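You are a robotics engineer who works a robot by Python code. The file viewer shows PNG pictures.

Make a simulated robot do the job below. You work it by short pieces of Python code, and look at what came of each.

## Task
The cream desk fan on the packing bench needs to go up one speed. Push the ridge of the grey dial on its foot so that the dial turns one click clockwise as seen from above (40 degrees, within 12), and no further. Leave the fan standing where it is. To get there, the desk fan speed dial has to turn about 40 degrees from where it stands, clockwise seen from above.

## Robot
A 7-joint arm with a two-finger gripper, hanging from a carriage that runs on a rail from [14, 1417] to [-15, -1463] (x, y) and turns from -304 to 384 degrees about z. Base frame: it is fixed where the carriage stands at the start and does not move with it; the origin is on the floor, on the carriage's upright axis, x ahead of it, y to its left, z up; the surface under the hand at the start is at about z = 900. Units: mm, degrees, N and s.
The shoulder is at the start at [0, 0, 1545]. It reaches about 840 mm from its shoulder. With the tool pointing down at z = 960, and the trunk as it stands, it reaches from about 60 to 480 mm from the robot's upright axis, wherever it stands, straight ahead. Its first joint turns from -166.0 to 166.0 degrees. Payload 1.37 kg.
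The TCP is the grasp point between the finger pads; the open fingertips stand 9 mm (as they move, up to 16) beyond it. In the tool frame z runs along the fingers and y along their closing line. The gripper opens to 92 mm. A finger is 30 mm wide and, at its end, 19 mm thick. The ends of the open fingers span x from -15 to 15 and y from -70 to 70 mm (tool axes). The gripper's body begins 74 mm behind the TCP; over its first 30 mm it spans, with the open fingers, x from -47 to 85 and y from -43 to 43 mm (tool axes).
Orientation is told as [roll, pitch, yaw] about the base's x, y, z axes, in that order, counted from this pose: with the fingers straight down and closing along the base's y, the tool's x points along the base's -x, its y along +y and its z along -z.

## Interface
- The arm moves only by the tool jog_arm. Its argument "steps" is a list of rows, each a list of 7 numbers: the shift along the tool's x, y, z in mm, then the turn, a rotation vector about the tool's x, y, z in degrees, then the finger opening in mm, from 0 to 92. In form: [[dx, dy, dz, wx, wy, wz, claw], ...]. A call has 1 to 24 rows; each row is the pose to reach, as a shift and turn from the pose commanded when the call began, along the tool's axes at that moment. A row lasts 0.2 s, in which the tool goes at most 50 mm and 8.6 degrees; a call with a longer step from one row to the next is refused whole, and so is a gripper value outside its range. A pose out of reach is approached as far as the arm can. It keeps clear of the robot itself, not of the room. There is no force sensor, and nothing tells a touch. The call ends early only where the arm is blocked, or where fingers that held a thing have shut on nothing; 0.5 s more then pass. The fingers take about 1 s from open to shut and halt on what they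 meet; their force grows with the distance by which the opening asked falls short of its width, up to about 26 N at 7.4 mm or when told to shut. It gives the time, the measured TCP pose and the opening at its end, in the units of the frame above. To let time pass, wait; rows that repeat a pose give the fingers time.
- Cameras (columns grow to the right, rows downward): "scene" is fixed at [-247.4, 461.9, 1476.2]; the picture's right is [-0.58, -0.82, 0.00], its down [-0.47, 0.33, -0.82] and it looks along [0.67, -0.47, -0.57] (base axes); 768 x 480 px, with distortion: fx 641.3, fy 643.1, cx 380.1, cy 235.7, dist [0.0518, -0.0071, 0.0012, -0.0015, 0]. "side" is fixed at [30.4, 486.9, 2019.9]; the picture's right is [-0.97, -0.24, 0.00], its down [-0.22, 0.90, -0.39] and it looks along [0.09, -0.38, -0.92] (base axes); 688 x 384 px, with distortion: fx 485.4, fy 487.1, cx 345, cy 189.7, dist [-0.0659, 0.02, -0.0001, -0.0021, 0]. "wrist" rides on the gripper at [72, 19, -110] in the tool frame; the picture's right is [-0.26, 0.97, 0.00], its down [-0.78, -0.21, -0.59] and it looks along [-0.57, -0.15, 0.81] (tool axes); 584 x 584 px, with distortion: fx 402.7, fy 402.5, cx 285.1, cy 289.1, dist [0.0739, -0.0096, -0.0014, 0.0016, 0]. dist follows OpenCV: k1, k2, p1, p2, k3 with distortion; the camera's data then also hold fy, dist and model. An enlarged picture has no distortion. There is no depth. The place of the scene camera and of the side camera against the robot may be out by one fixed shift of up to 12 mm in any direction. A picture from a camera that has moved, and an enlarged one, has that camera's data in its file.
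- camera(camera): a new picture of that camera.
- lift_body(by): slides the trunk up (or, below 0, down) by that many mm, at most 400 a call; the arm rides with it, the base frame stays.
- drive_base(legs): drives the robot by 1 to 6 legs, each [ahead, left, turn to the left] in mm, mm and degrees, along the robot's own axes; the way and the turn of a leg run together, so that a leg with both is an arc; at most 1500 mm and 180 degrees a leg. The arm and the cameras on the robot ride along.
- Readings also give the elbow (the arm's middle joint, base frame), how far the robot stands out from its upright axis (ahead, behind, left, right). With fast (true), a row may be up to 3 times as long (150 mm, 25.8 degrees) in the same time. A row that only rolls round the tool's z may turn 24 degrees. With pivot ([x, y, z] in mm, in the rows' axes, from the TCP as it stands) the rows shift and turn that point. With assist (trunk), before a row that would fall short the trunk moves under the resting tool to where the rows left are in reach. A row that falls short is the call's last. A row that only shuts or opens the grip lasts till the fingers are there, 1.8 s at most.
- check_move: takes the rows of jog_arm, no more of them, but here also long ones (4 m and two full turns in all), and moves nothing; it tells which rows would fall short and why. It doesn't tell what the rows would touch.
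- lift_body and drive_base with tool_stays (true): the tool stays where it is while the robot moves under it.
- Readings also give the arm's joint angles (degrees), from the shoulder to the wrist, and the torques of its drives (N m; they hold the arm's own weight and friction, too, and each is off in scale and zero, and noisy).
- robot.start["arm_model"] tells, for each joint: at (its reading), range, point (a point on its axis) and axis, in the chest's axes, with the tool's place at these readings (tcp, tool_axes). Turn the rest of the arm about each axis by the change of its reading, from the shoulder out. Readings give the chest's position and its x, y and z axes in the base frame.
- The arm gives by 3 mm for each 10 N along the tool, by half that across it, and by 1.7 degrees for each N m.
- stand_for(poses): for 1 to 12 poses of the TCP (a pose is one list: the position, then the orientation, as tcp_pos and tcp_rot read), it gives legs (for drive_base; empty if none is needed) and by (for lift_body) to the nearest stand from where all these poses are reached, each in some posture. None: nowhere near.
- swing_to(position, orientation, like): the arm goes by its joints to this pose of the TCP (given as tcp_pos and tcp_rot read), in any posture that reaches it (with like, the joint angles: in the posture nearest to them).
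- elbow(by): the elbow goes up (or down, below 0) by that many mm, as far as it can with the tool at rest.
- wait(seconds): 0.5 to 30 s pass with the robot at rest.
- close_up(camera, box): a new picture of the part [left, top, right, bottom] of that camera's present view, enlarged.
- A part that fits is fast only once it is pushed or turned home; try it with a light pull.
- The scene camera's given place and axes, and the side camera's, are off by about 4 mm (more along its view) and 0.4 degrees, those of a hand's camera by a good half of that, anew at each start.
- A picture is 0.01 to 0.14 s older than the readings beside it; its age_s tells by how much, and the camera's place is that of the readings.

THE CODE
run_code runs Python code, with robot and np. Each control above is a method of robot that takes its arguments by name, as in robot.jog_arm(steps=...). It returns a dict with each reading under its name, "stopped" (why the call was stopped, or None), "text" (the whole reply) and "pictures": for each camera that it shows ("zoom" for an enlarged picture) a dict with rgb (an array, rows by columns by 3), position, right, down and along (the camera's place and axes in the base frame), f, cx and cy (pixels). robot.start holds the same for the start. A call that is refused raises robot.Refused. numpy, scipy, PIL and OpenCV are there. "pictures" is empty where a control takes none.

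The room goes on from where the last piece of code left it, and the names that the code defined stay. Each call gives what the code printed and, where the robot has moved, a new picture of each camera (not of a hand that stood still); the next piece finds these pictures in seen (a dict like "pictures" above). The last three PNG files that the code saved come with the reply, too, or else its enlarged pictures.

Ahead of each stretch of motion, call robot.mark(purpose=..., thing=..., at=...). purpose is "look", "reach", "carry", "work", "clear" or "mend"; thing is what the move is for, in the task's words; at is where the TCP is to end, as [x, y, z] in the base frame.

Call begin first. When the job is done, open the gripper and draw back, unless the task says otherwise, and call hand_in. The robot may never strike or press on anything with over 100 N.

Request:
begin()

```text
The code runs in /workdir/runs/start0.
time: 0.0
tcp_pos: [338.1, 312.4, 1152.2]
tcp_rot: [0.0, 0.0, 0.1]
gripper_width: 91.6
joint angles: [-50.2, 20.1, 16.4, 76.4, 0.0, -112.9, 50.2]
joint torques: [-0.08, 14.82, 8.62, 5.89, -1.25, -0.14, 0.03]
elbow: [110.6, 134.5, 1294.2]
trunk travel left (down, up): [-584.0, 76.0]
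robot x, y, heading: [1.9, 3.7, -0.1]
stands out: [385.0, 94.0, 402.0, 94.0]
chest position: [-0.7, 0.5, 1545.4]
chest axes: [[1.0, 0.0, 0.0], [0.0, 1.0, 0.0], [0.0, 0.0, 1.0]]
at 0 s; pictures: scene, wrist, side
```

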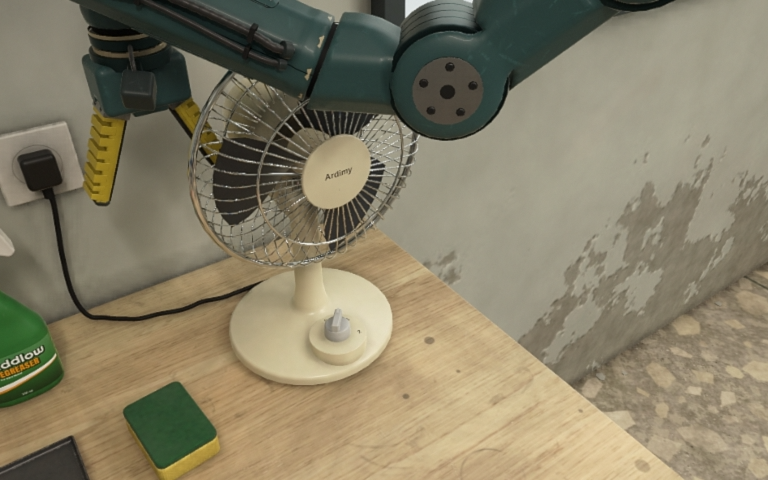

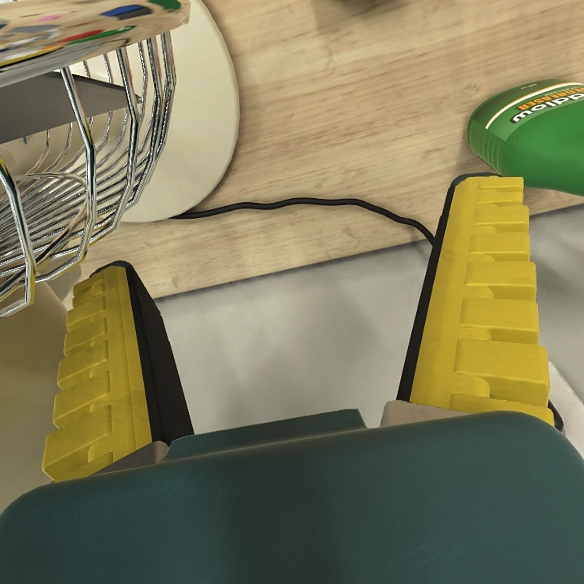

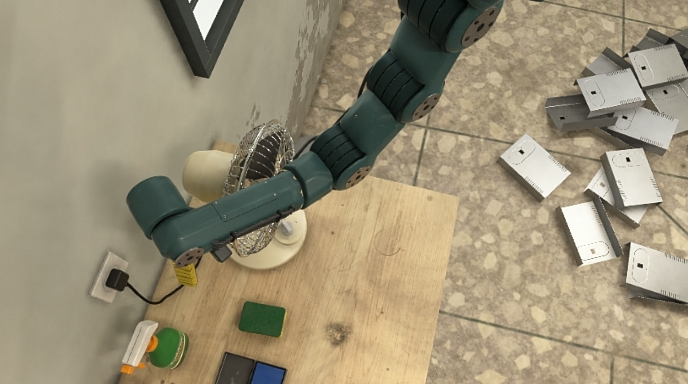

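```python
from PIL import Image
print(robot.start.keys())
print(robot.start['arm_model'])
for k,v in robot.start['pictures'].items():
    print(k,{a:b for a,b in v.items() if a!='rgb'})
z1=robot.close_up(camera='scene',box=[290,285,390,385])
z2=robot.close_up(camera='side',box=[250,195,320,265])
z3=robot.close_up(camera='scene',box=[160,60,460,400])
for i,z in enumerate([z1,z2,z3]):
    p=z['pictures']['zoom']; print(p['rgb'].shape,{a:b for a,b in p.items() if a!='rgb'})
    Image.fromarray(p['rgb']).save(f'z{i}.png')
```

```text
dict_keys(['stopped', 'text', 'time', 'tcp_pos', 'tcp_rot', 'gripper_width', 'joint angles', 'joint torques', 'elbow', 'trunk travel left (down, up)', 'robot x, y, heading', 'stands out', 'chest position', 'chest axes', 'pictures', 'arm_model'])
{'at': [-50.23, 20.13, 16.4, 76.38, 0.0, -112.91, 50.23], 'range': [[-164.0, 164.0], [-66.0, 124.0], [-26.0, 95.0], [2.0, 147.0], [-164.0, 164.0], [-115.0, 115.0], [-172.0, 172.0]], 'point': [[0.0, 0.0, 98.3], [0.0, 0.0, 0.0], [34.3, 41.2, -146.3], [111.7, 134.2, -250.7], [175.3, 210.7, -246.7], [338.4, 312.3, -169.6], [338.4, 312.3, -239.6]], 'axis': [[0.0, 0.0, -1.0], [0.7687, -0.6396, 0.0], [0.7687, -0.6396, 0.0], [0.7687, -0.6396, 0.0], [0.5892, 0.708, 0.3893], [0.7687, -0.6397, 0.0], [0.0001, 0.0, -1.0]], 'slides': [False, False, False, False, False, False, False], 'tcp': [338.5, 312.3, -392.6], 'tool_axes': [[-1.0, 0.0, -0.0001], [0.0, 1.0, 0.0], [0.0001, 0.0, -1.0]]}
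scene {'position': array([-247.4,  461.9, 1476.2]), 'right': array([-0.5771, -0.8167,  0.    ]), 'down': array([-0.4672,  0.3301, -0.8202]), 'along': array([ 0.6699, -0.4733, -0.5721]), 'f': 641.3, 'cx': 380.1, 'cy': 235.7, 'fy': 643.1, 'dist': array([ 0.0518, -0.0071,  0.0012, -0.0015,  0.    ]), 'model': 'radial', 'age_s': 0.076}
wrist {'position': array([ 266.9,  331.1, 1262.8]), 'right': array([2.611e-01, 9.654e-01, 1.000e-04]), 'down': array([ 0.7796, -0.2109,  0.5896]), 'along': array([ 0.5693, -0.1539, -0.8077]), 'f': 402.7, 'cx': 285.1, 'cy': 289.1, 'fy': 402.5, 'dist': array([ 0.0739, -0.0096, -0.0014,  0.0016,  0.    ]), 'model': 'radial', 'age_s': 0.036}
side {'position': array([  30.4,  486.9, 2019.9]), 'right': array([-0.9705, -0.2411,  0.    ]), 'down': array([-0.2224,  0.8951, -0.3864]), 'along': array([ 0.0932, -0.375 , -0.9223]), 'f': 485.4, 'cx': 345.0, 'cy': 189.7, 'fy': 487.1, 'dist': array([-0.0659,  0.02  , -0.0001, -0.0021,  0.    ]), 'model': 'radial', 'age_s': 0.062}
(480, 768, 3) {'position': array([-247.4,  461.9, 1476.2]), 'right': array([-0.5771, -0.8167,  0.    ]), 'down': array([-0.4672,  0.3301, -0.8202]), 'along': array([ 0.6699, -0.4733, -0.5721]), 'f': 3100.4, 'cx': 577.2, 'cy': -237.1, 'age_s': 0.101}
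(382, 688, 3) {'position': array([  30.4,  486.9, 2019.9]), 'right': array([-0.9705, -0.2411,  0.    ]), 'down': array([-0.2224,  0.8951, -0.3864]), 'along': array([ 0.0932, -0.375 , -0.9223]), 'f': 2650.1, 'cx': 672.1, 'cy': -28.8, 'age_s': 0.063}
(480, 768, 3) {'position': array([-247.4,  461.9, 1476.2]), 'right': array([-0.5771, -0.8167,  0.    ]), 'down': array([-0.4672,  0.3301, -0.8202]), 'along': array([ 0.6699, -0.4733, -0.5721]), 'f': 911.6, 'cx': 482.4, 'cy': 248.1, 'age_s': 0.118}
at 3 s; pictures: z0.png, z1.png, z2.png
```

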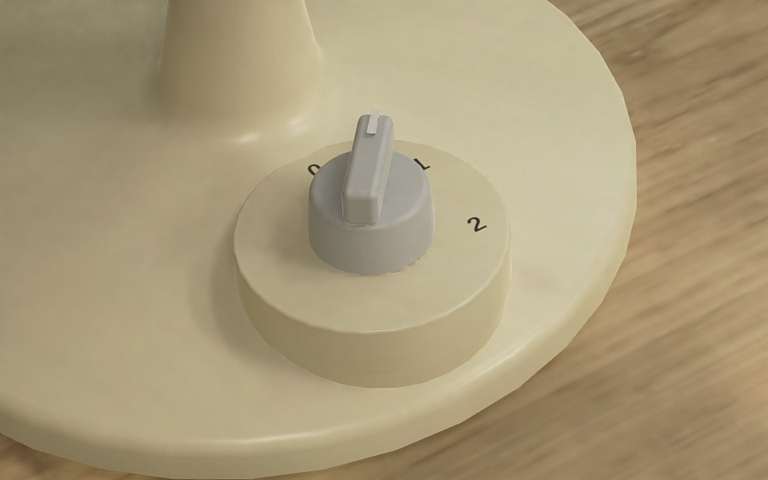

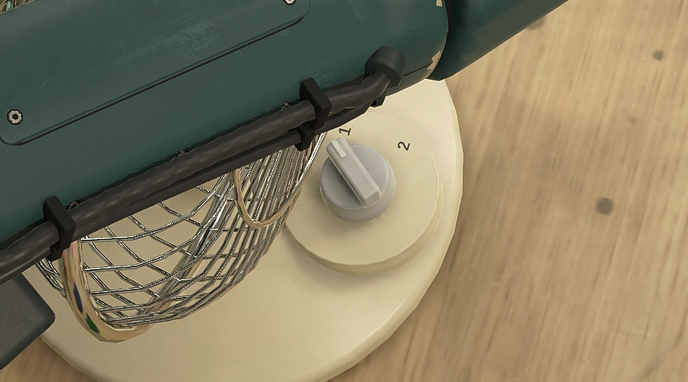

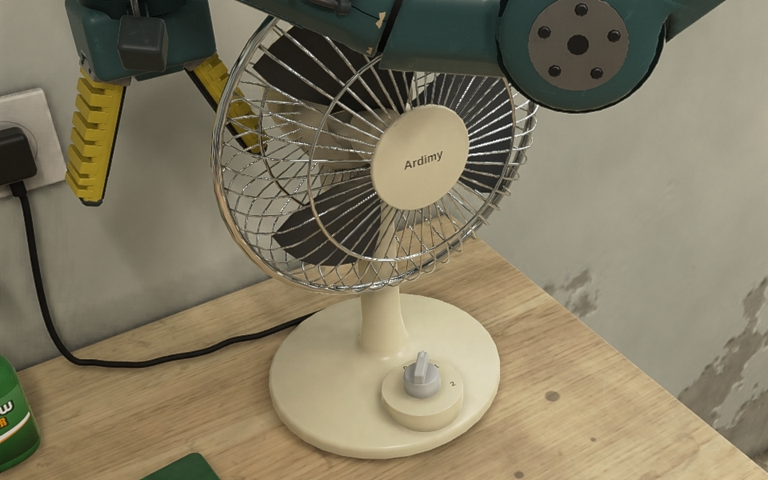

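```python
import cv2
def ray(p,u,v):
    if 'dist' in p:
        K=np.array([[p['f'],0,p['cx']],[0,p.get('fy',p['f']),p['cy']],[0,0,1]])
        x,y=cv2.undistortPoints(np.array([[[u,v]]],float),K,np.array(p['dist'],float))[0,0]
    else:
        x=(u-p['cx'])/p['f']; y=(v-p['cy'])/p.get('fy',p['f'])
    d=x*np.array(p['right'])+y*np.array(p['down'])+np.array(p['along'])
    return np.array(p['position'],float), d/np.linalg.norm(d)
def proj(p,P):
    P=np.atleast_2d(np.array(P,float))-np.array(p['position'])
    c=np.stack([P@p['right'],P@p['down'],P@p['along']],1)
    K=np.array([[p['f'],0,p['cx']],[0,p.get('fy',p['f']),p['cy']],[0,0,1]])
    d=np.array(p.get('dist',np.zeros(5)),float)
    return cv2.projectPoints(c,np.zeros(3),np.zeros(3),K,d)[0][:,0]
def tri(*rs):
    A=np.zeros((3,3));b=np.zeros(3)
    for o,d in rs:
        M=np.eye(3)-np.outer(d,d);A+=M;b+=M@o
    X=np.linalg.solve(A,b)
    return X,[float(np.linalg.norm(np.cross(X-o,d))) for o,d in rs]
def onz(p,u,v,z):
    o,d=ray(p,u,v); return o+d*(z-o[2])/d[2]
a=robot.close_up(camera='scene',box=[297,300,377,360])['pictures']['zoom']
b=robot.close_up(camera='side',box=[257,210,317,250])['pictures']['zoom']
print({k:v for k,v in a.items() if k!='rgb'},{k:v for k,v in b.items() if k!='rgb'})
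def crop(p,box,s,name):
    im=Image.fromarray(p['rgb']).crop(box); im=im.resize((im.width*s,im.height*s),Image.BICUBIC); im.save(name)
Image.fromarray(a['rgb']).save('a.png');Image.fromarray(b['rgb']).save('b.png')
c=robot.close_up(camera='side',box=[130,100,370,300])['pictures']['zoom']
Image.fromarray(c['rgb']).resize((1376,768),Image.BICUBIC).save('c.png');print(c['rgb'].shape)
```

```text
{'position': array([-247.4,  461.9, 1476.2]), 'right': array([-0.5771, -0.8167,  0.    ]), 'down': array([-0.4672,  0.3301, -0.8202]), 'along': array([ 0.6699, -0.4733, -0.5721]), 'f': 5161.8, 'cx': 730.1, 'cy': -515.3, 'age_s': 0.11} {'position': array([  30.4,  486.9, 2019.9]), 'right': array([-0.9705, -0.2411,  0.    ]), 'down': array([-0.2224,  0.8951, -0.3864]), 'along': array([ 0.0932, -0.375 , -0.9223]), 'f': 4633.4, 'cx': 898.3, 'cy': -193.2, 'age_s': 0.072}
(382, 688, 3)
at 6 s; pictures: a.png, b.png, c.png
```

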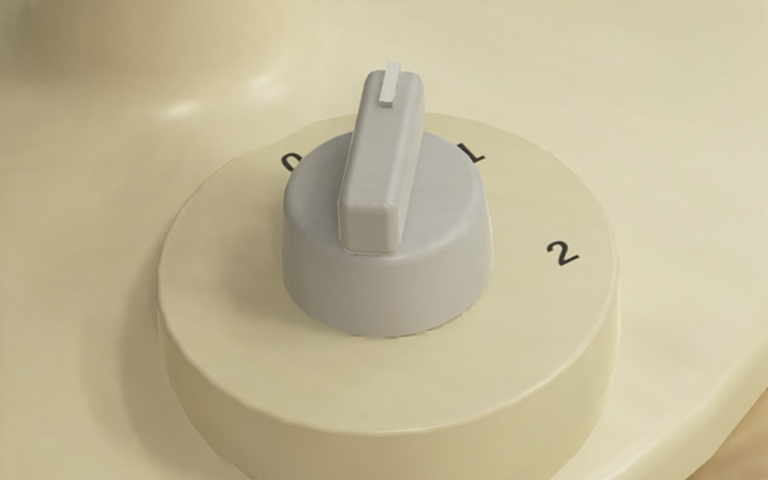

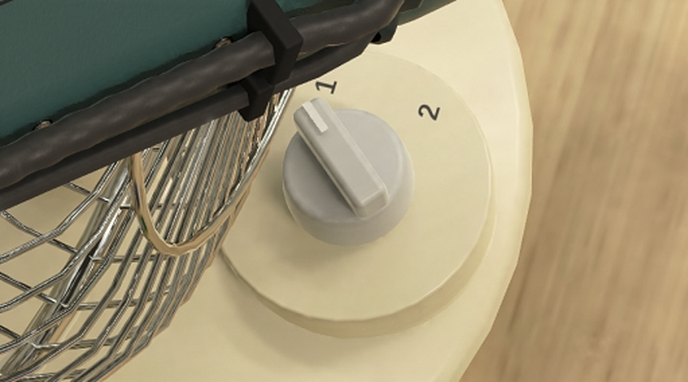

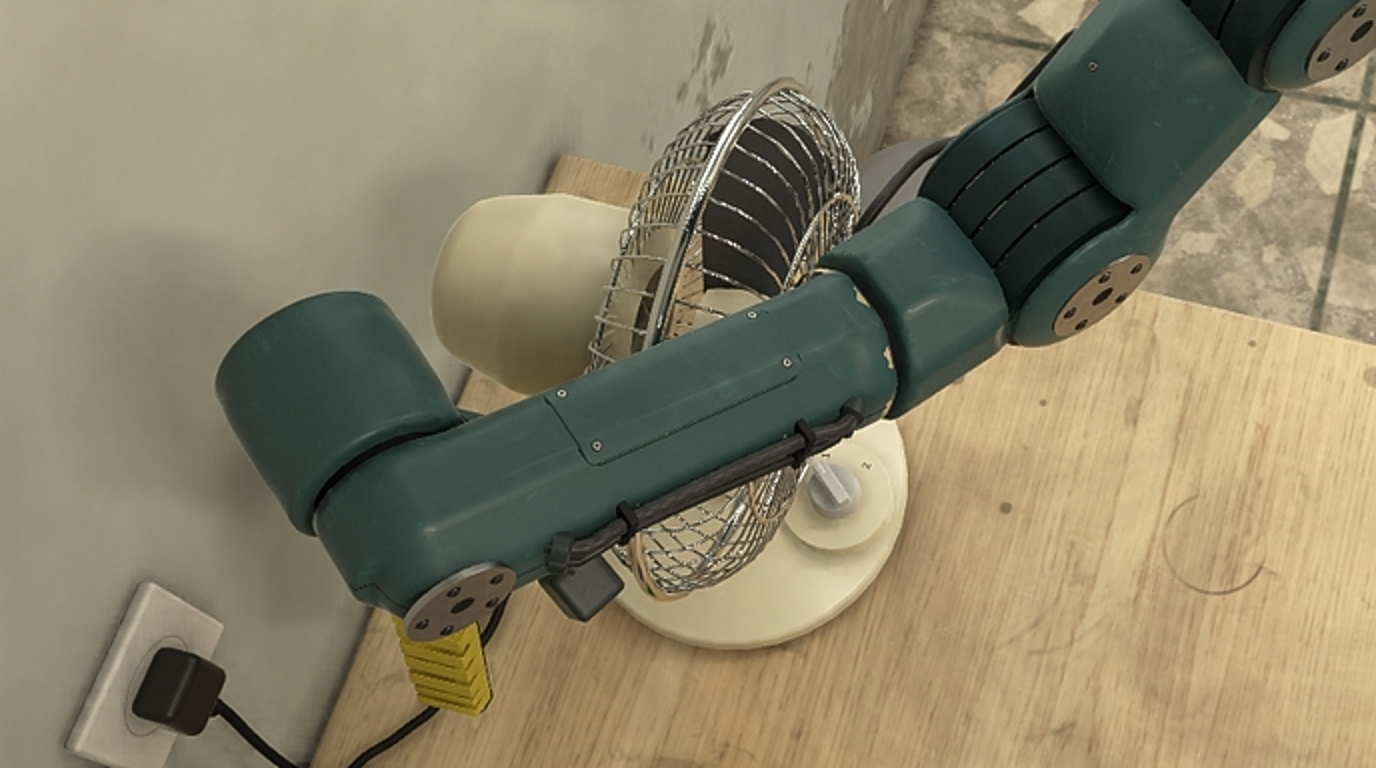

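```python
pts={'ptr_tip':((394,63),(307,103)),'ptr_tail':((386,101),(323.5,128.5)),'lab2':((562,253),(429,113)),'lab1':((470,152),(326,87)),
'ridge_tail_top':((370,205),(375,199))}
for k,(pa,pb) in pts.items():
    print(k,*tri(ray(a,*pa),ray(b,*pb)))
S=robot.start['pictures']
print('knot',tri(ray(S['scene'],429,340.5),ray(z2['pictures']['zoom'],658,55)))
print('knot',tri(ray(S['scene'],406,396),ray(z2['pictures']['zoom'],604,206)))
print('knot',tri(ray(S['scene'],458,371),ray(z2['pictures']['zoom'],658,55)))
print('corner',tri(ray(S['scene'],377,228),ray(c,562/2,155/2)))
crop(a,(260,40,520,350),3,'a.png');crop(b,(260,70,440,260),5,'b.png')
```

```text
ptr_tip [256.16181583 167.42348406 965.83279762] [0.017668297610577165, 0.017668297610732013]
ptr_tail [250.66319173 172.34196083 964.83082015] [0.033845852095327644, 0.033845852095520684]
lab2 [232.01313487 154.28337285 938.72626029] [0.1966680627267473, 0.19666806272670234]
lab1 [258.43748868 153.82672546 939.08928566] [0.3906279594080944, 0.39062795940801365]
ridge_tail_top [233.74369742 185.94633016 964.0619501 ] [0.235798900922948, 0.23579890092288924]
knot (array([135.67410872, 113.57898972, 982.40223063]), [10.403293972628044, 10.40329397262793])
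knot (array([145.29706305, 148.30977252, 902.23415078]), [0.3365104044724723, 0.3365104044725772])
knot (array([139.63083278,  73.97300437, 902.53742069]), [0.0714827723435832, 0.07148277234347644])
corner (array([529.59269854, -65.35449236, 833.91963378]), [12.678285038100924, 12.678285038101075])
at 6 s; pictures: a.png, b.png
```

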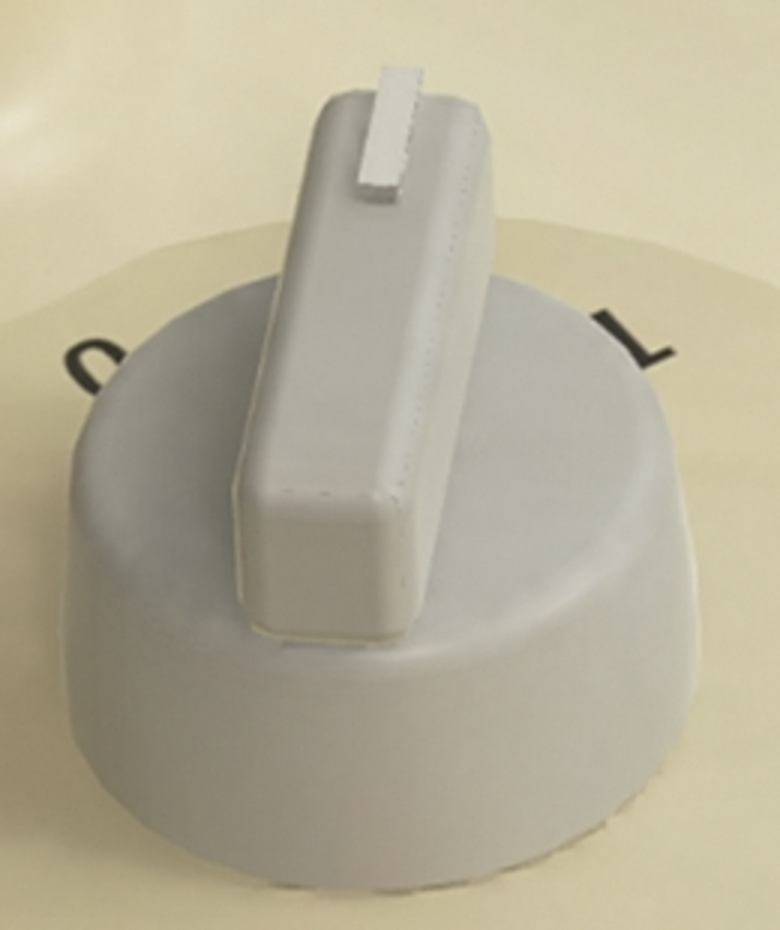

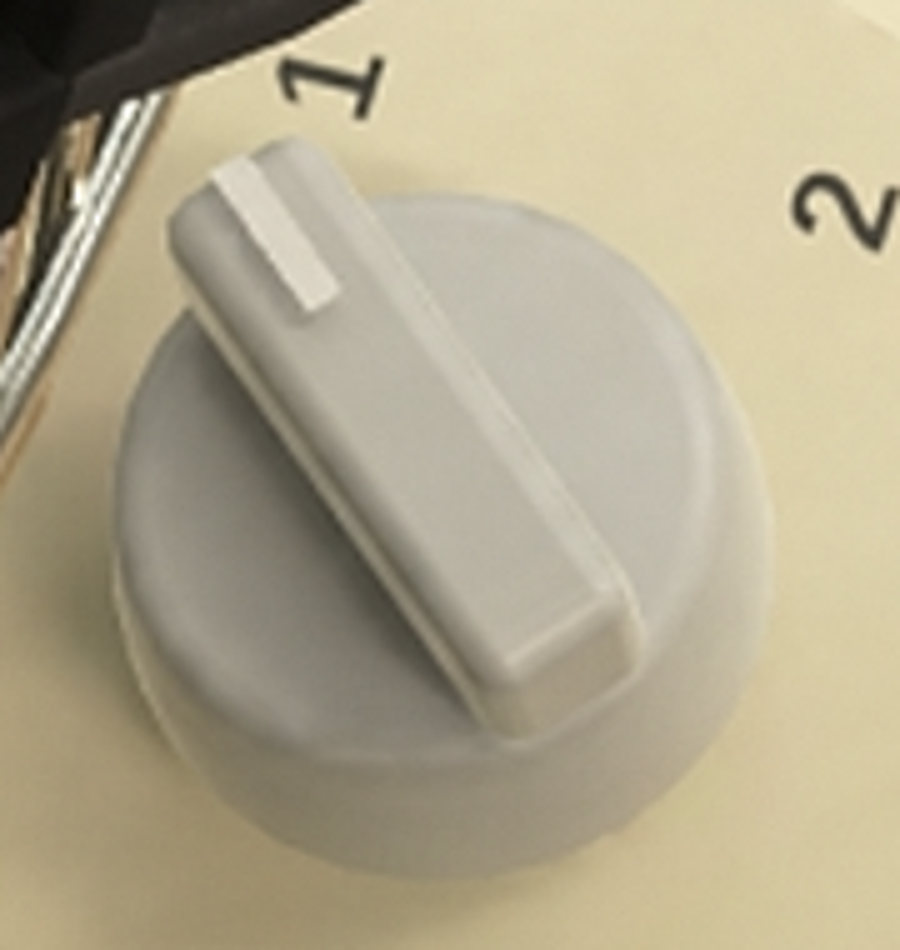

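```python
d=robot.close_up(camera='scene',box=[170,50,440,290])['pictures']['zoom']
Image.fromarray(d['rgb']).resize((1536,960),Image.BICUBIC).save('a.png')
e=robot.close_up(camera='scene',box=[50,60,270,220])['pictures']['zoom']
Image.fromarray(e['rgb']).resize((1536,960),Image.BICUBIC).save('b.png')
w=robot.camera(camera='wrist')['pictures']['wrist']
Image.fromarray(w['rgb']).resize((1168,1168),Image.BICUBIC).save('c.png')
```

```text
at 10 s; pictures: a.png, b.png, c.png
```

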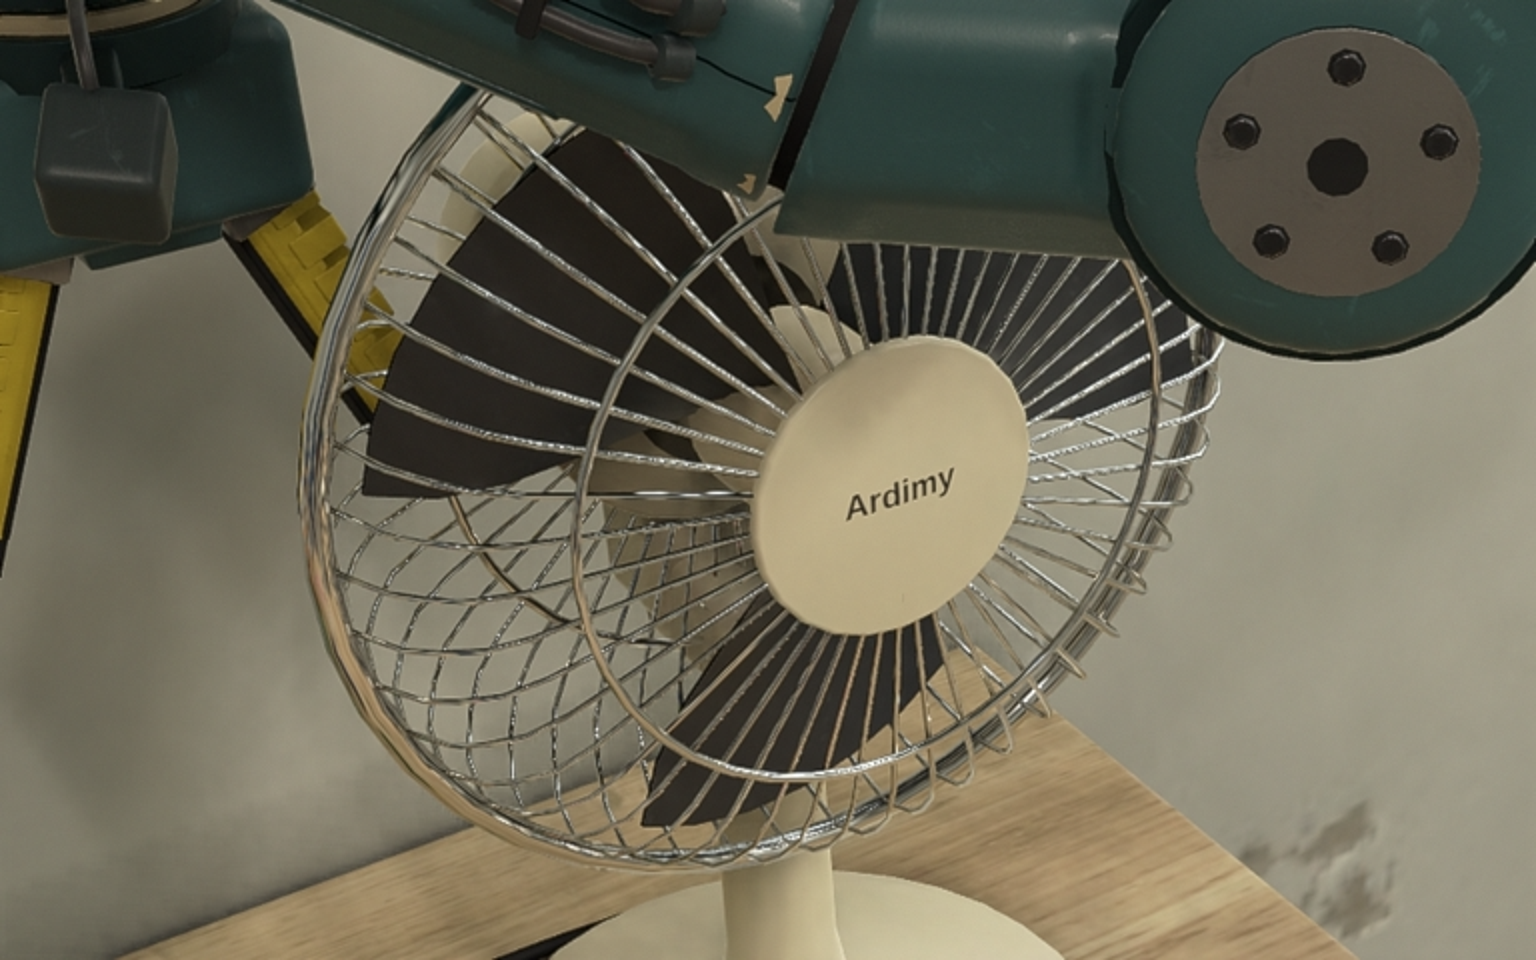

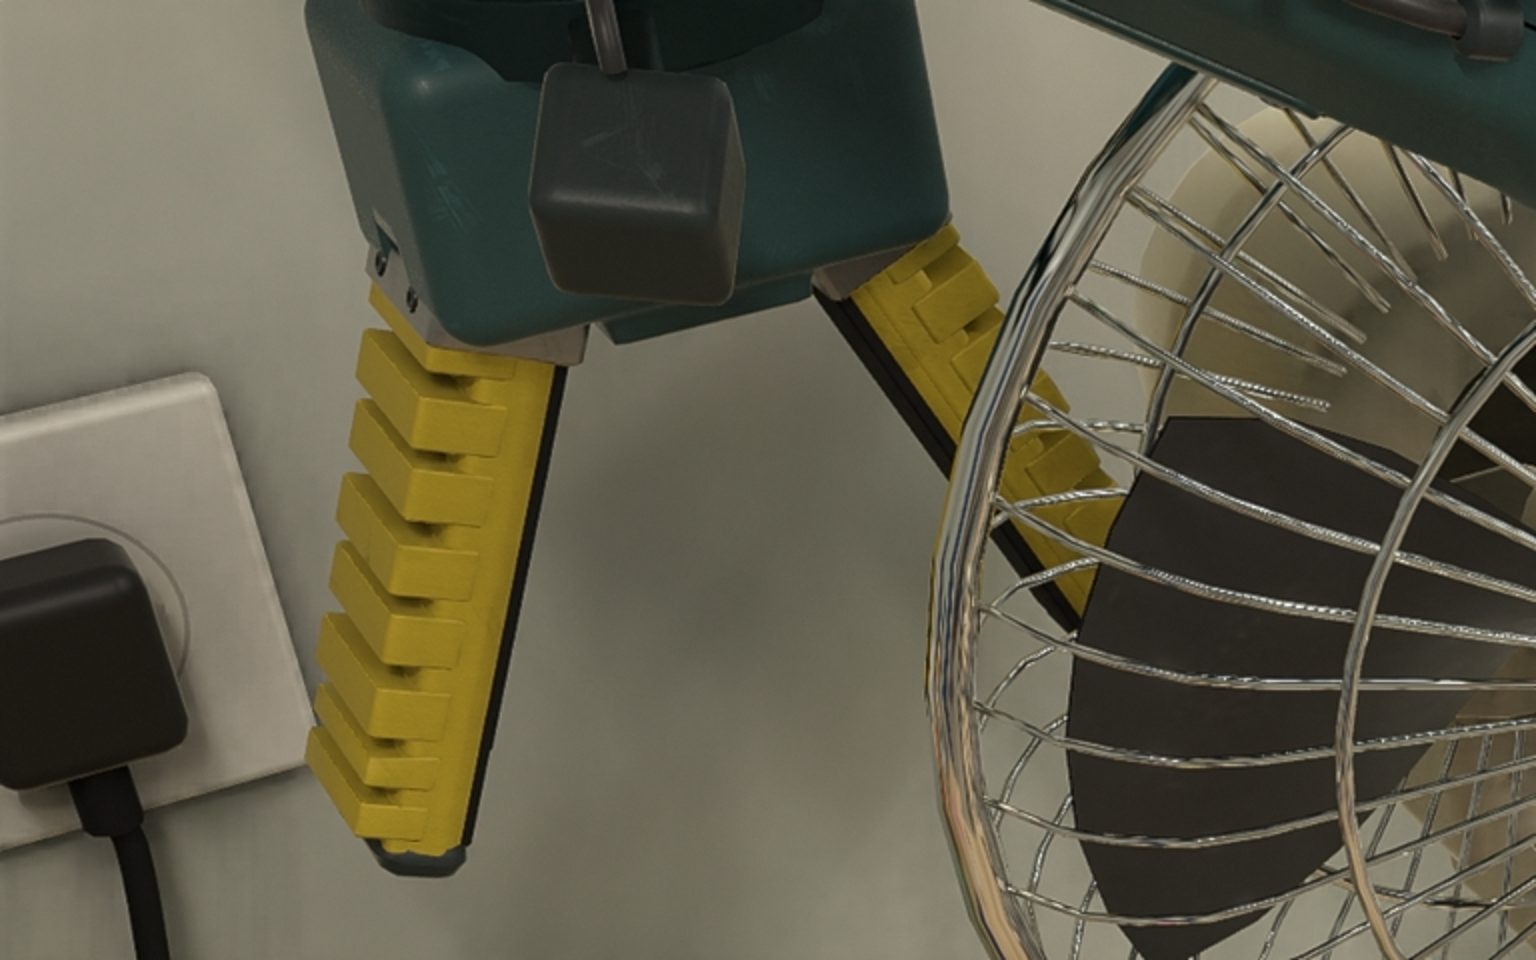

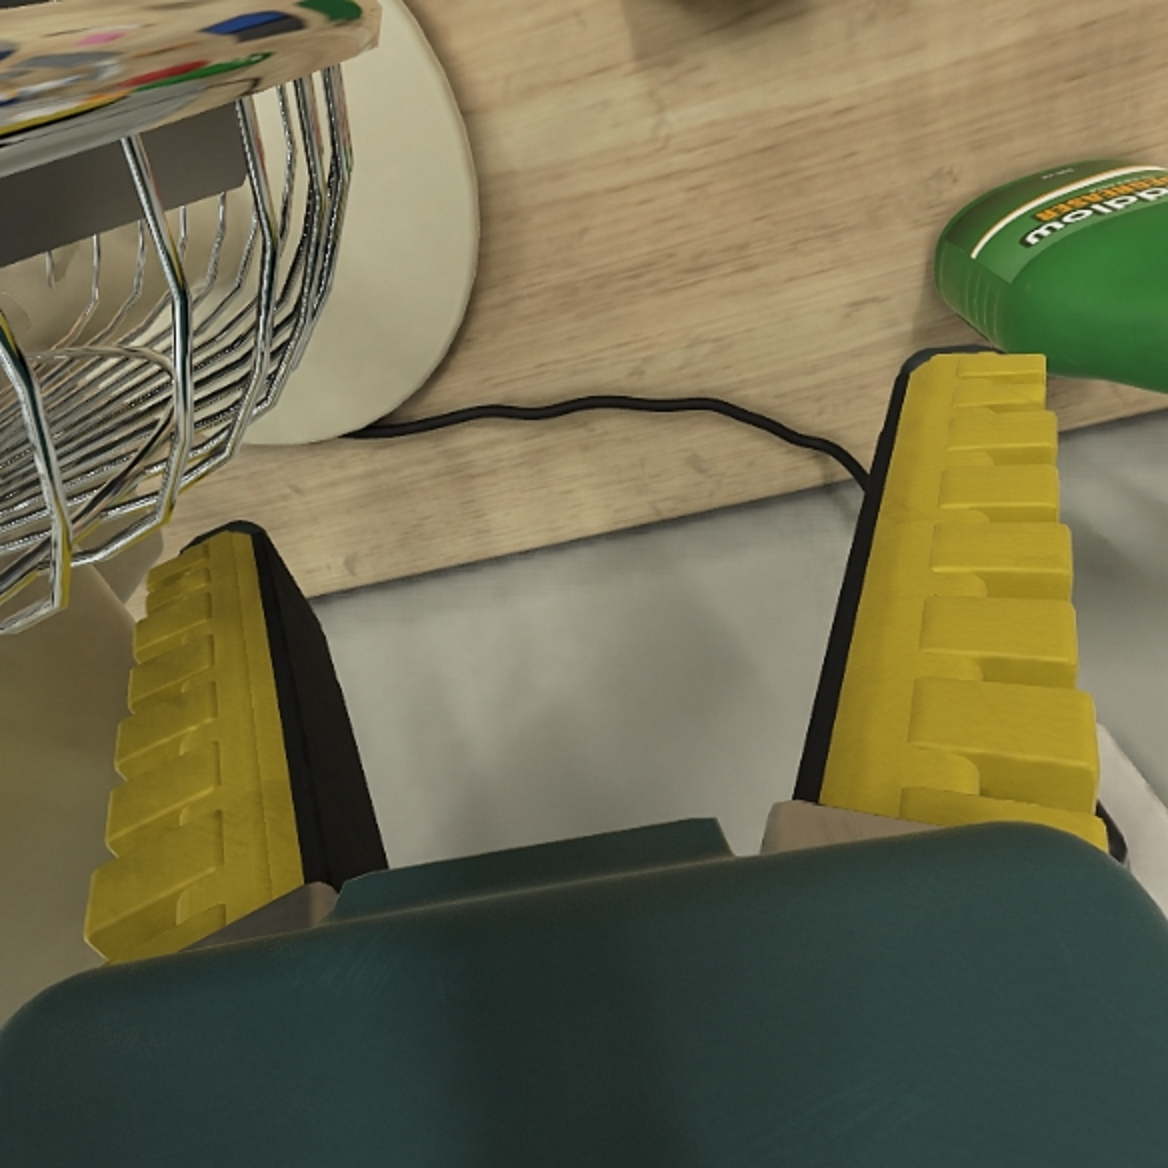

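```python
from scipy.optimize import least_squares
from scipy.spatial.transform import Rotation as Rot
def axis(yaw,pit): return np.array([np.cos(pit)*np.cos(yaw),np.cos(pit)*np.sin(yaw),np.sin(pit)])
def circ(C,n,R,N=720):
    u=np.cross(n,[0,0,1.]) if abs(n[2])<.9 else np.array([1.,0,0]);u/=np.linalg.norm(u);v=np.cross(n,u)
    t=np.linspace(0,2*np.pi,N);return C+R*(np.outer(np.cos(t),u)+np.outer(np.sin(t),v))
def cres(p,pts,P):
    q=proj(p,P);out=[]
    for x in pts:
        A=q[:-1];B=q[1:];t=np.clip(((x-A)*(B-A)).sum(1)/((B-A)**2).sum(1),0,1)
        out.append(np.linalg.norm(A+t[:,None]*(B-A)-x,axis=1).min())
    return out
rim_d=np.array([(475,97),(400,190),(340,320),(314,450),(322,580),(380,725),(470,810),(560,848),(680,862),(800,840),(920,785),(1040,690),(1140,550),(1190,430),(1200,350)])/2
rim_c=np.array([(785,84),(745,115),(705,180),(680,250),(657,335),(640,560),(662,594),(815,112)])/2
ring_d=np.array([(770,208),(690,275),(620,380),(585,480),(578,580),(610,680),(680,750),(790,777),(900,752),(1000,695),(1100,580),(1150,460),(1155,350),(1132,270)])/2
ring_c=np.array([(843,196),(815,222),(790,280),(752,500),(770,520),(795,497)])/2
cap_d=np.array([(920,336),(830,372),(775,440),(753,520),(785,605),(860,634),(950,600),(1010,520),(1030,440),(1000,365)])/2
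def f(x):
    n=axis(x[3],x[4]);C=x[:3]
    return np.array(cres(d,rim_d,circ(C,n,x[5]))+cres(c,rim_c,circ(C,n,x[5]))+cres(d,ring_d,circ(C+n*x[6],n,x[7]))+cres(c,ring_c,circ(C+n*x[6],n,x[7]))+cres(d,cap_d,circ(C+n*x[8],n,x[9])))
r=least_squares(f,[280,175,1130,np.pi,0.1,105,35,70,45,32],x_scale=[1,1,1,.01,.01,1,1,1,1,1])
print(r.x.round(2),np.degrees(r.x[3:5]),np.abs(r.fun).max())
fan=r.x
# foot
zz=z3['pictures']['zoom']
foot_s=np.array([(269,375),(285,330),(430,296),(480,322),(499,365)])
foot_c=np.array([(900,440),(907,500),(880,570),(820,625),(740,643),(660,632)])/2
foot_w=np.array([(410,10),(460,110),(479,220),(460,320),(410,395),(300,443)])/2
def g(x):
    P=circ(np.array(x[:3]),np.array([0,0,1.]),x[3]);return np.array(cres(zz,foot_s,P)+cres(c,foot_c,P))
r2=least_squares(g,[290,175,915,90]);print(r2.x,np.abs(r2.fun).max())
def g2(x):
    P=circ(np.array(x[:3]),np.array([0,0,1.]),r2.x[3]);return np.array(cres(w,foot_w,P))
r3=least_squares(g2,r2.x[:3]);print(r3.x,np.abs(r3.fun).max())
print('wall edge',onz(w,310/2,598/2,902),onz(w,860/2,476/2,902),onz(S['scene'],50,323,902),onz(S['scene'],228,258,902))
print('sponge',onz(S['scene'],177,381,930),onz(S['scene'],218,433,930),onz(S['scene'],160,469,930),onz(S['scene'],123,410,930))
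print('finger corner',tri(ray(w,1045/2,355/2),ray(e,357/2,835/2)))
```

```text
[ 271.88  176.41 1165.45    3.14   -0.    130.53   37.97   83.14   42.27
   39.75] [179.85359024  -0.22688344] 2.983619190452228
[305.8653906  180.12086359 923.41369221 103.28126223] 2.6031475811527174
[298.22140296 178.29275617 919.4340778 ] 0.580452900362441
wall edge [496.44874763 117.69094176 902.        ] [497.93639373 419.36317496 902.        ] [510.82588917 448.71423983 902.        ] [508.25532384 204.6245943  902.        ]
sponge [292.12225981 358.3268164  930.        ] [199.77736965 349.71101532 930.        ] [193.20008885 411.93310746 930.        ] [286.32456748 418.94292421 930.        ]
finger corner (array([ 323.49992574,  382.62512673, 1159.0923187 ]), [2.768916244817598, 2.768916244817696])
at 10 s; pictures: none, as the robot has not moved
```

```python
from scipy.interpolate import CubicSpline
from scipy.spatial import cKDTree
R0=np.diag([-1.,1,-1])
def Rof(rpy): return Rot.from_euler('xyz',rpy,degrees=True).as_matrix()@R0
shift=np.array([9.,2,2])   # fixed-camera frame minus robot frame (first guess)
prof=[(42.3,0),(42.3,20),(42.3,40),(41,60),(38,83),(35,100),(30,113),(22,123),(12,129),(0,134),(-12,129),(-25,122),(-35,108),(-42,85),(-45,55),(-80,55),(-120,52),(-150,40)]
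n=axis(fan[3],fan[4])
cage=np.vstack([circ(fan[:3]+n*h,n,max(rr,1),180) for h,rr in prof])
def box(x,y,z,s=8):
    g=np.meshgrid(*[np.linspace(l,h,max(2,int((h-l)/s)+1)) for l,h in (x,y,z)]);return np.stack([q.ravel() for q in g],1)
hand=np.vstack([box((-47,47),(-45,45),(-150,-74)),box((47,88),(0,38),(-135,-92)),box((-15,15),(-27,27),(-74,0)),box((-15,15),(-19,19),(0,16)),box((-48,48),(-48,48),(-270,-150))])
def clear(p,R,sh=None):
    sh=shift if sh is None else sh
    return cKDTree(cage-sh).query(hand@R.T+p)[0].min()
for az in (10,20,30):
    for tilt in (20,25,30,35):
        R=Rof([0,-tilt,az]); p=np.array([231,183,961])-shift-R@np.array([-15,-12,16])
        print(az,tilt,p.round(),round(clear(p,R),1),R[:,2].round(2))
def rows_for(poses,p0,Rs,claw):
    out=[]
    for i,(p,R) in enumerate(poses):
        out.append([*(Rs.T@(p-p0)),*np.degrees(Rot.from_matrix(Rs.T@R).as_rotvec()),claw[i] if hasattr(claw,'__len__') else claw])
    return [[float(x) for x in r] for r in out]
p0=np.array(robot.start['tcp_pos']);Rs=Rof(robot.start['tcp_rot'])
W=np.array([p0,[322,352,1155],[268,372,1150],[200,345,1120],[160,265,1060],[172,172,1000]],float)
s=np.r_[0,np.cumsum(np.linalg.norm(np.diff(W,axis=0),axis=1))];cs=CubicSpline(s/s[-1],W,bc_type='natural')
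N=18;t=np.arange(1,N+1)/N;u=t*t*(3-2*t)
poses=[]
for x in u:
    k=np.clip((x-.2)/.8,0,1);k=k*k*(3-2*k)
    poses.append((cs(x),Rof([0,-28*k,25*k])))
for p,R in poses: print(p.round(),round(clear(p,R)))
print(clear(p0,Rs))
rows=rows_for(poses,p0,Rs,0)
print(robot.check_move(steps=rows)['text'])
print('bottle head',tri(ray(S['scene'],12,250),ray(S['side'],146,324)))
```

```text
10 20 [201. 189. 969.] 5.9 [ 0.34  0.06 -0.94]
10 25 [200. 189. 967.] 14.1 [ 0.42  0.07 -0.91]
10 30 [199. 189. 965.] 22.5 [ 0.49  0.09 -0.87]
10 35 [199. 189. 964.] 30.3 [ 0.56  0.1  -0.82]
20 20 [200. 186. 969.] 1.6 [ 0.32  0.12 -0.94]
20 25 [199. 185. 967.] 8.5 [ 0.4   0.14 -0.91]
20 30 [198. 185. 965.] 16.3 [ 0.47  0.17 -0.87]
20 35 [198. 185. 964.] 24.2 [ 0.54  0.2  -0.82]
30 20 [199. 182. 969.] 2.4 [ 0.3   0.17 -0.94]
30 25 [198. 181. 967.] 3.2 [ 0.37  0.21 -0.91]
30 30 [198. 181. 965.] 10.0 [ 0.43  0.25 -0.87]
30 35 [197. 181. 964.] 17.4 [ 0.5   0.29 -0.82]
[ 337.  316. 1153.] 3
[ 335.  326. 1153.] 3
[ 329.  341. 1154.] 12
[ 317.  357. 1155.] 20
[ 294.  368. 1154.] 28
[ 265.  372. 1149.] 30
[ 236.  366. 1140.] 23
[ 209.  353. 1127.] 13
[ 188.  333. 1110.] 9
[ 173.  309. 1092.] 18
[ 163.  284. 1073.] 28
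[ 159.  258. 1056.] 33
[ 160.  235. 1040.] 33
[ 163.  214. 1027.] 33
[ 166.  197. 1016.] 30
[ 169.  183. 1007.] 31
[ 171.  175. 1002.] 29
[ 172.  172. 1000.] 28
3.4625042053012303
every row is in reach
bottle head (array([ 430.30141098,  460.98645767, 1070.4113622 ]), [3.1329123872317006, 3.1329123872318116])
at 12 s; pictures: scene, wrist, side
```

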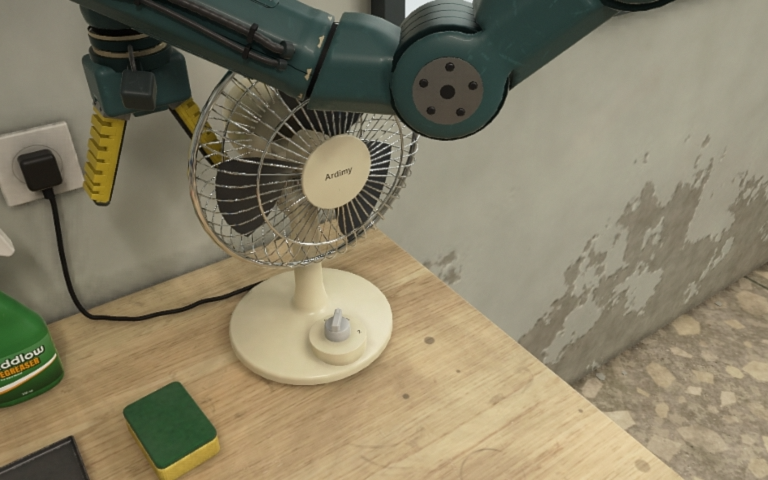

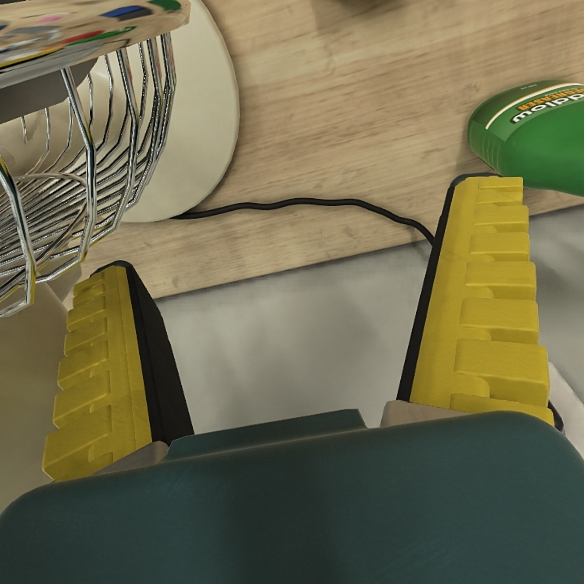

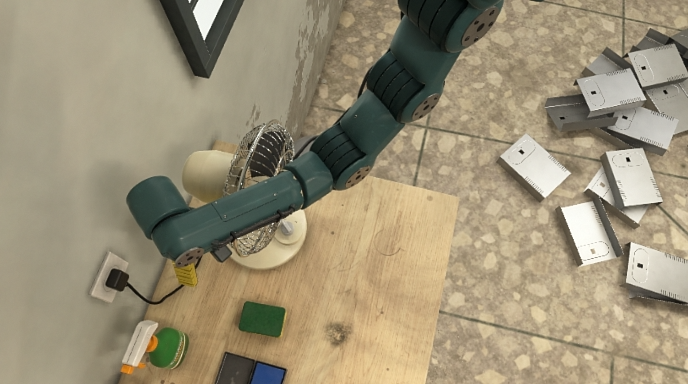

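```python
am=robot.start['arm_model'];chest=np.array(robot.start['chest position'])
def fk(q):
    Rm=np.eye(3);tt=np.zeros(3);Ts=[]
    for i in range(7):
        ax=np.array(am['axis'][i]);pt=np.array(am['point'][i])
        Ri=Rot.from_rotvec(ax*np.radians(q[i]-am['at'][i])).as_matrix()
        tt=tt+Rm@(pt-Ri@pt);Rm=Rm@Ri;Ts.append((Rm,tt+chest))
    return Rm@np.array(am['tcp'])+tt+chest,Rm@np.array(am['tool_axes']).T,Ts
lo,hi=np.array(am['range']).T
def ik(p,R,q0):
    def f(q):
        pp,RR,_=fk(q);return np.r_[pp-p,200*Rot.from_matrix(RR.T@R).as_rotvec(),0.05*(q-q0)]
    return least_squares(f,q0,bounds=(lo,hi)).x
def armclear(q):
    Ts=fk(q)[2];P4=np.array(am['point'][4]);ax=np.array(am['axis'][4])
    pts=np.array([P4+ax*s for s in np.linspace(-60,200,14)])@Ts[3][0].T+Ts[3][1]
    el=Ts[2][0]@np.array(am['point'][3])+Ts[2][1]
    return cKDTree(cage-shift).query(pts)[0].min(),el
W=np.array([p0,[328,358,1158],[275,385,1155],[195,365,1130],[148,275,1070],[168,172,1000]],float)
s=np.r_[0,np.cumsum(np.linalg.norm(np.diff(W,axis=0),axis=1))];cs=CubicSpline(s/s[-1],W,bc_type='natural')
N=18;t=np.arange(1,N+1)/N;u=t*t*(3-2*t)
poses=[]
for x in u:
    k=np.clip((x-.2)/.8,0,1);k=k*k*(3-2*k)
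    k2=np.clip((x-.4)/.6,0,1);k2=k2*k2*(3-2*k2)
    poses.append((cs(x),Rof([0,-33*k,22*k2])))
q=np.array(am['at']);print(armclear(q))
for p,R in poses:
    q=ik(p,R,q);ac,el=armclear(q);print(p.round(),round(clear(p,R)),round(ac),el.round(),q.round())
rows=rows_for(poses,p0,Rs,0)
print(robot.check_move(steps=rows)['text'])
```

```text
(np.float64(59.21552983376715), array([ 111. ,  134.7, 1294.7]))
[ 338.  317. 1153.] 3 60 [ 112.  137. 1296.] [ -51.   21.   16.   76.    0. -113.   51.]
[ 337.  328. 1154.] 5 65 [ 113.  144. 1300.] [ -52.   22.   16.   74.    0. -112.   52.]
[ 334.  345. 1157.] 18 72 [ 115.  154. 1307.] [ -53.   25.   15.   71.    0. -111.   53.]
[ 323.  364. 1158.] 29 82 [ 112.  164. 1311.] [ -55.   27.   14.   70.    0. -111.   55.]
[ 300.  379. 1158.] 39 96 [ 101.  167. 1309.] [ -59.   26.   15.   71.    0. -111.   59.]
[ 268.  386. 1154.] 44 113 [  83.  162. 1299.] [ -63.   22.   16.   74.   -0. -112.   63.]
[ 234.  383. 1146.] 40 134 [  61.  147. 1285.] [ -67.   17.   17.   80.   -3. -112.   66.]
[ 203.  370. 1134.] 31 156 [  38.  122. 1269.] [ -72.   10.   17.   86.   -6. -111.   70.]
[ 178.  349. 1119.] 31 177 [  19.   88. 1254.] [ -77.    2.   17.   92.  -11. -109.   72.]
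[ 161.  322. 1101.] 39 197 [   5.   45. 1243.] [ -82.   -6.   16.   98.  -16. -104.   73.]
[ 151.  293. 1081.] 49 212 [-1.000e+00 -2.000e+00  1.238e+03] [-86. -14.  14. 103. -20. -98.  74.]
[ 148.  264. 1063.] 53 221 [-1.00e+00 -4.70e+01  1.24e+03] [-90. -21.  11. 107. -24. -91.  75.]
[ 150.  239. 1046.] 52 225 [ 1.000e+00 -8.500e+01  1.247e+03] [-91. -27.   9. 109. -27. -83.  76.]
[ 154.  216. 1031.] 49 225 [   3. -113. 1255.] [-92. -31.   6. 109. -30. -76.  77.]
[ 159.  198. 1018.] 46 223 [ 1.000e+00 -1.310e+02  1.262e+03] [-91. -33.   4. 109. -32. -70.  78.]
[ 164.  184. 1008.] 44 219 [  -3. -143. 1267.] [-89. -35.   3. 108. -33. -66.  78.]
[ 167.  175. 1002.] 42 217 [  -6. -148. 1270.] [-88. -36.   2. 108. -34. -64.  78.]
[ 168.  172. 1000.] 41 216 [  -8. -150. 1271.] [-87. -36.   2. 108. -34. -63.  78.]
every row is in reach
at 14 s; pictures: scene, wrist, side
```

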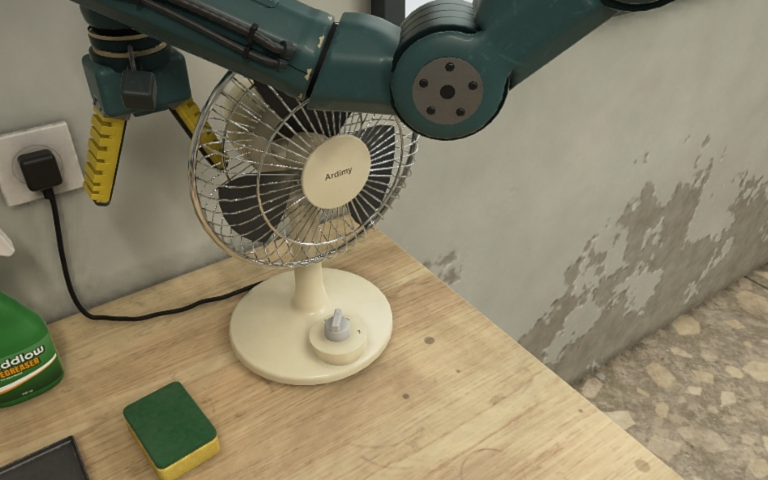

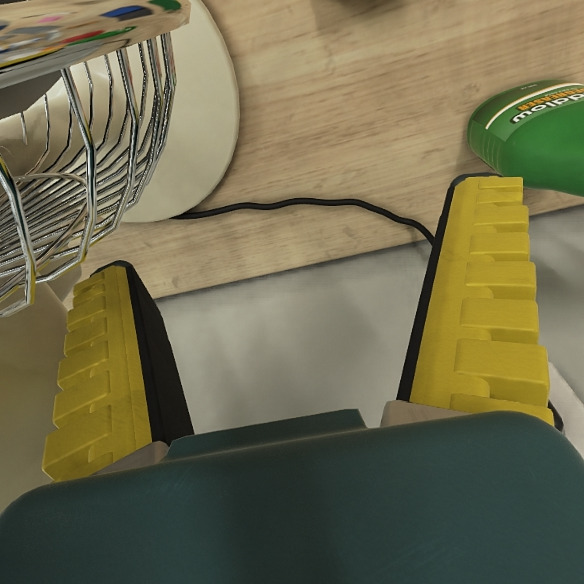

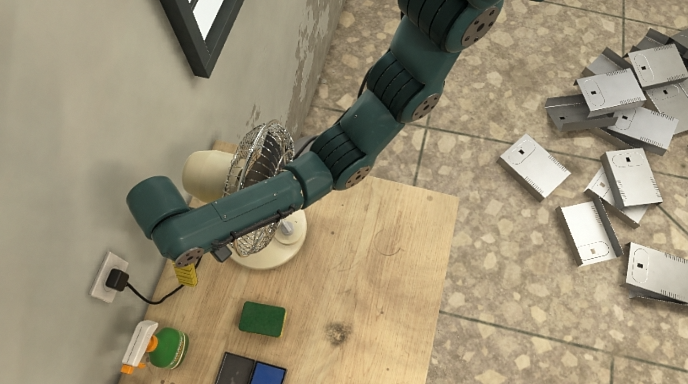

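```python
W=np.array([p0,[330,358,1158],[277,388,1155],[195,368,1130],[146,275,1075],[166,160,1005]],float)
s=np.r_[0,np.cumsum(np.linalg.norm(np.diff(W,axis=0),axis=1))];cs=CubicSpline(s/s[-1],W,bc_type='natural')
poses=[]
for x in u:
    k=np.clip((x-.2)/.8,0,1);k=k*k*(3-2*k)
    k2=np.clip((x-.4)/.6,0,1);k2=k2*k2*(3-2*k2)
    poses.append((cs(x),Rof([0,-33*k,22*k2])))
print([round(clear(p,R)) for p,R in poses])
rows=rows_for(poses,p0,Rs,42)
robot.mark(purpose='reach',thing='ridge of the grey dial',at=[166,160,1005])
r1=robot.jog_arm(steps=rows);print(r1['text'])
pc,Rc=poses[-1]
```

```text
[3, 6, 20, 31, 42, 47, 42, 33, 32, 41, 51, 54, 55, 51, 48, 47, 44, 44]
time: 18.8
tcp_pos: [166.3, 160.6, 1004.0]
tcp_rot: [-0.1, -32.6, 21.6]
gripper_width: 43.2
joint angles: [-88.3, -39.6, 4.4, 108.5, -33.7, -63.5, 79.4]
joint torques: [-0.08, -1.94, 3.55, 5.96, -1.95, 0.01, 0.1]
elbow: [-4.7, -159.8, 1278.1]
joints allow a turn about the tool's z of: [90.0, -250.0]
trunk travel left (down, up): [-584.0, 76.0]
robot x, y, heading: [1.9, 3.7, -0.1]
stands out: [299.0, 94.0, 204.0, 220.0]
chest position: [-0.7, 0.5, 1545.4]
chest axes: [[1.0, 0.0, 0.0], [0.0, 1.0, 0.0], [0.0, 0.0, 1.0]]
at 19 s; pictures: scene, wrist, side
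```

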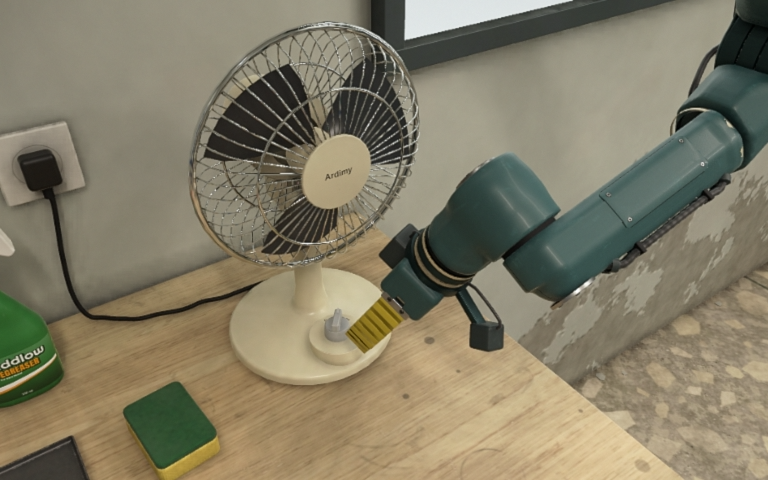

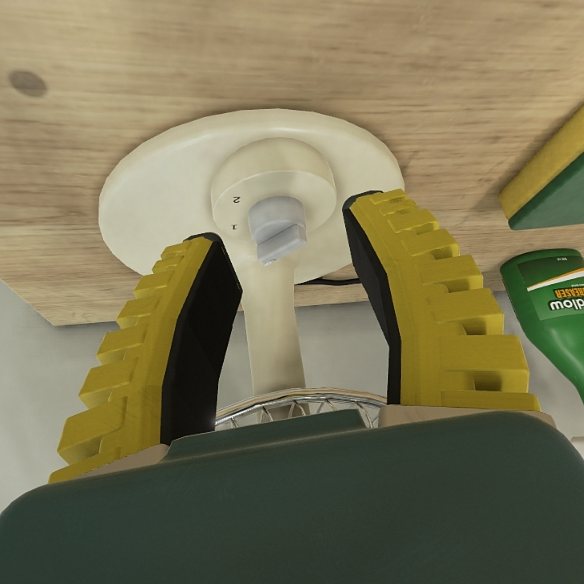

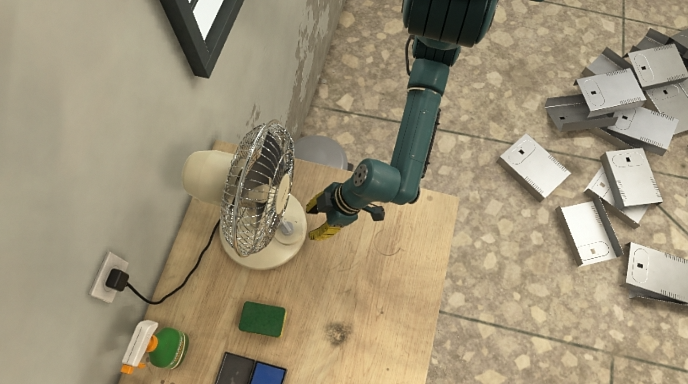

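```python
H=dict(seen)
def cu(cam,bx,name=None,s=2):
    p=robot.close_up(camera=cam,box=bx)['pictures']['zoom']
    if name:
        im=Image.fromarray(p['rgb']);im.resize((im.width*s,im.height*s),Image.BICUBIC).save(name)
    return p
a1=cu('scene',[300,290,420,365],'a.png');b1=cu('side',[262,190,362,250],'b.png');w1=cu('wrist',[180,140,400,360],'c.png')
```

```text
at 23 s; pictures: a.png, b.png, c.png
```

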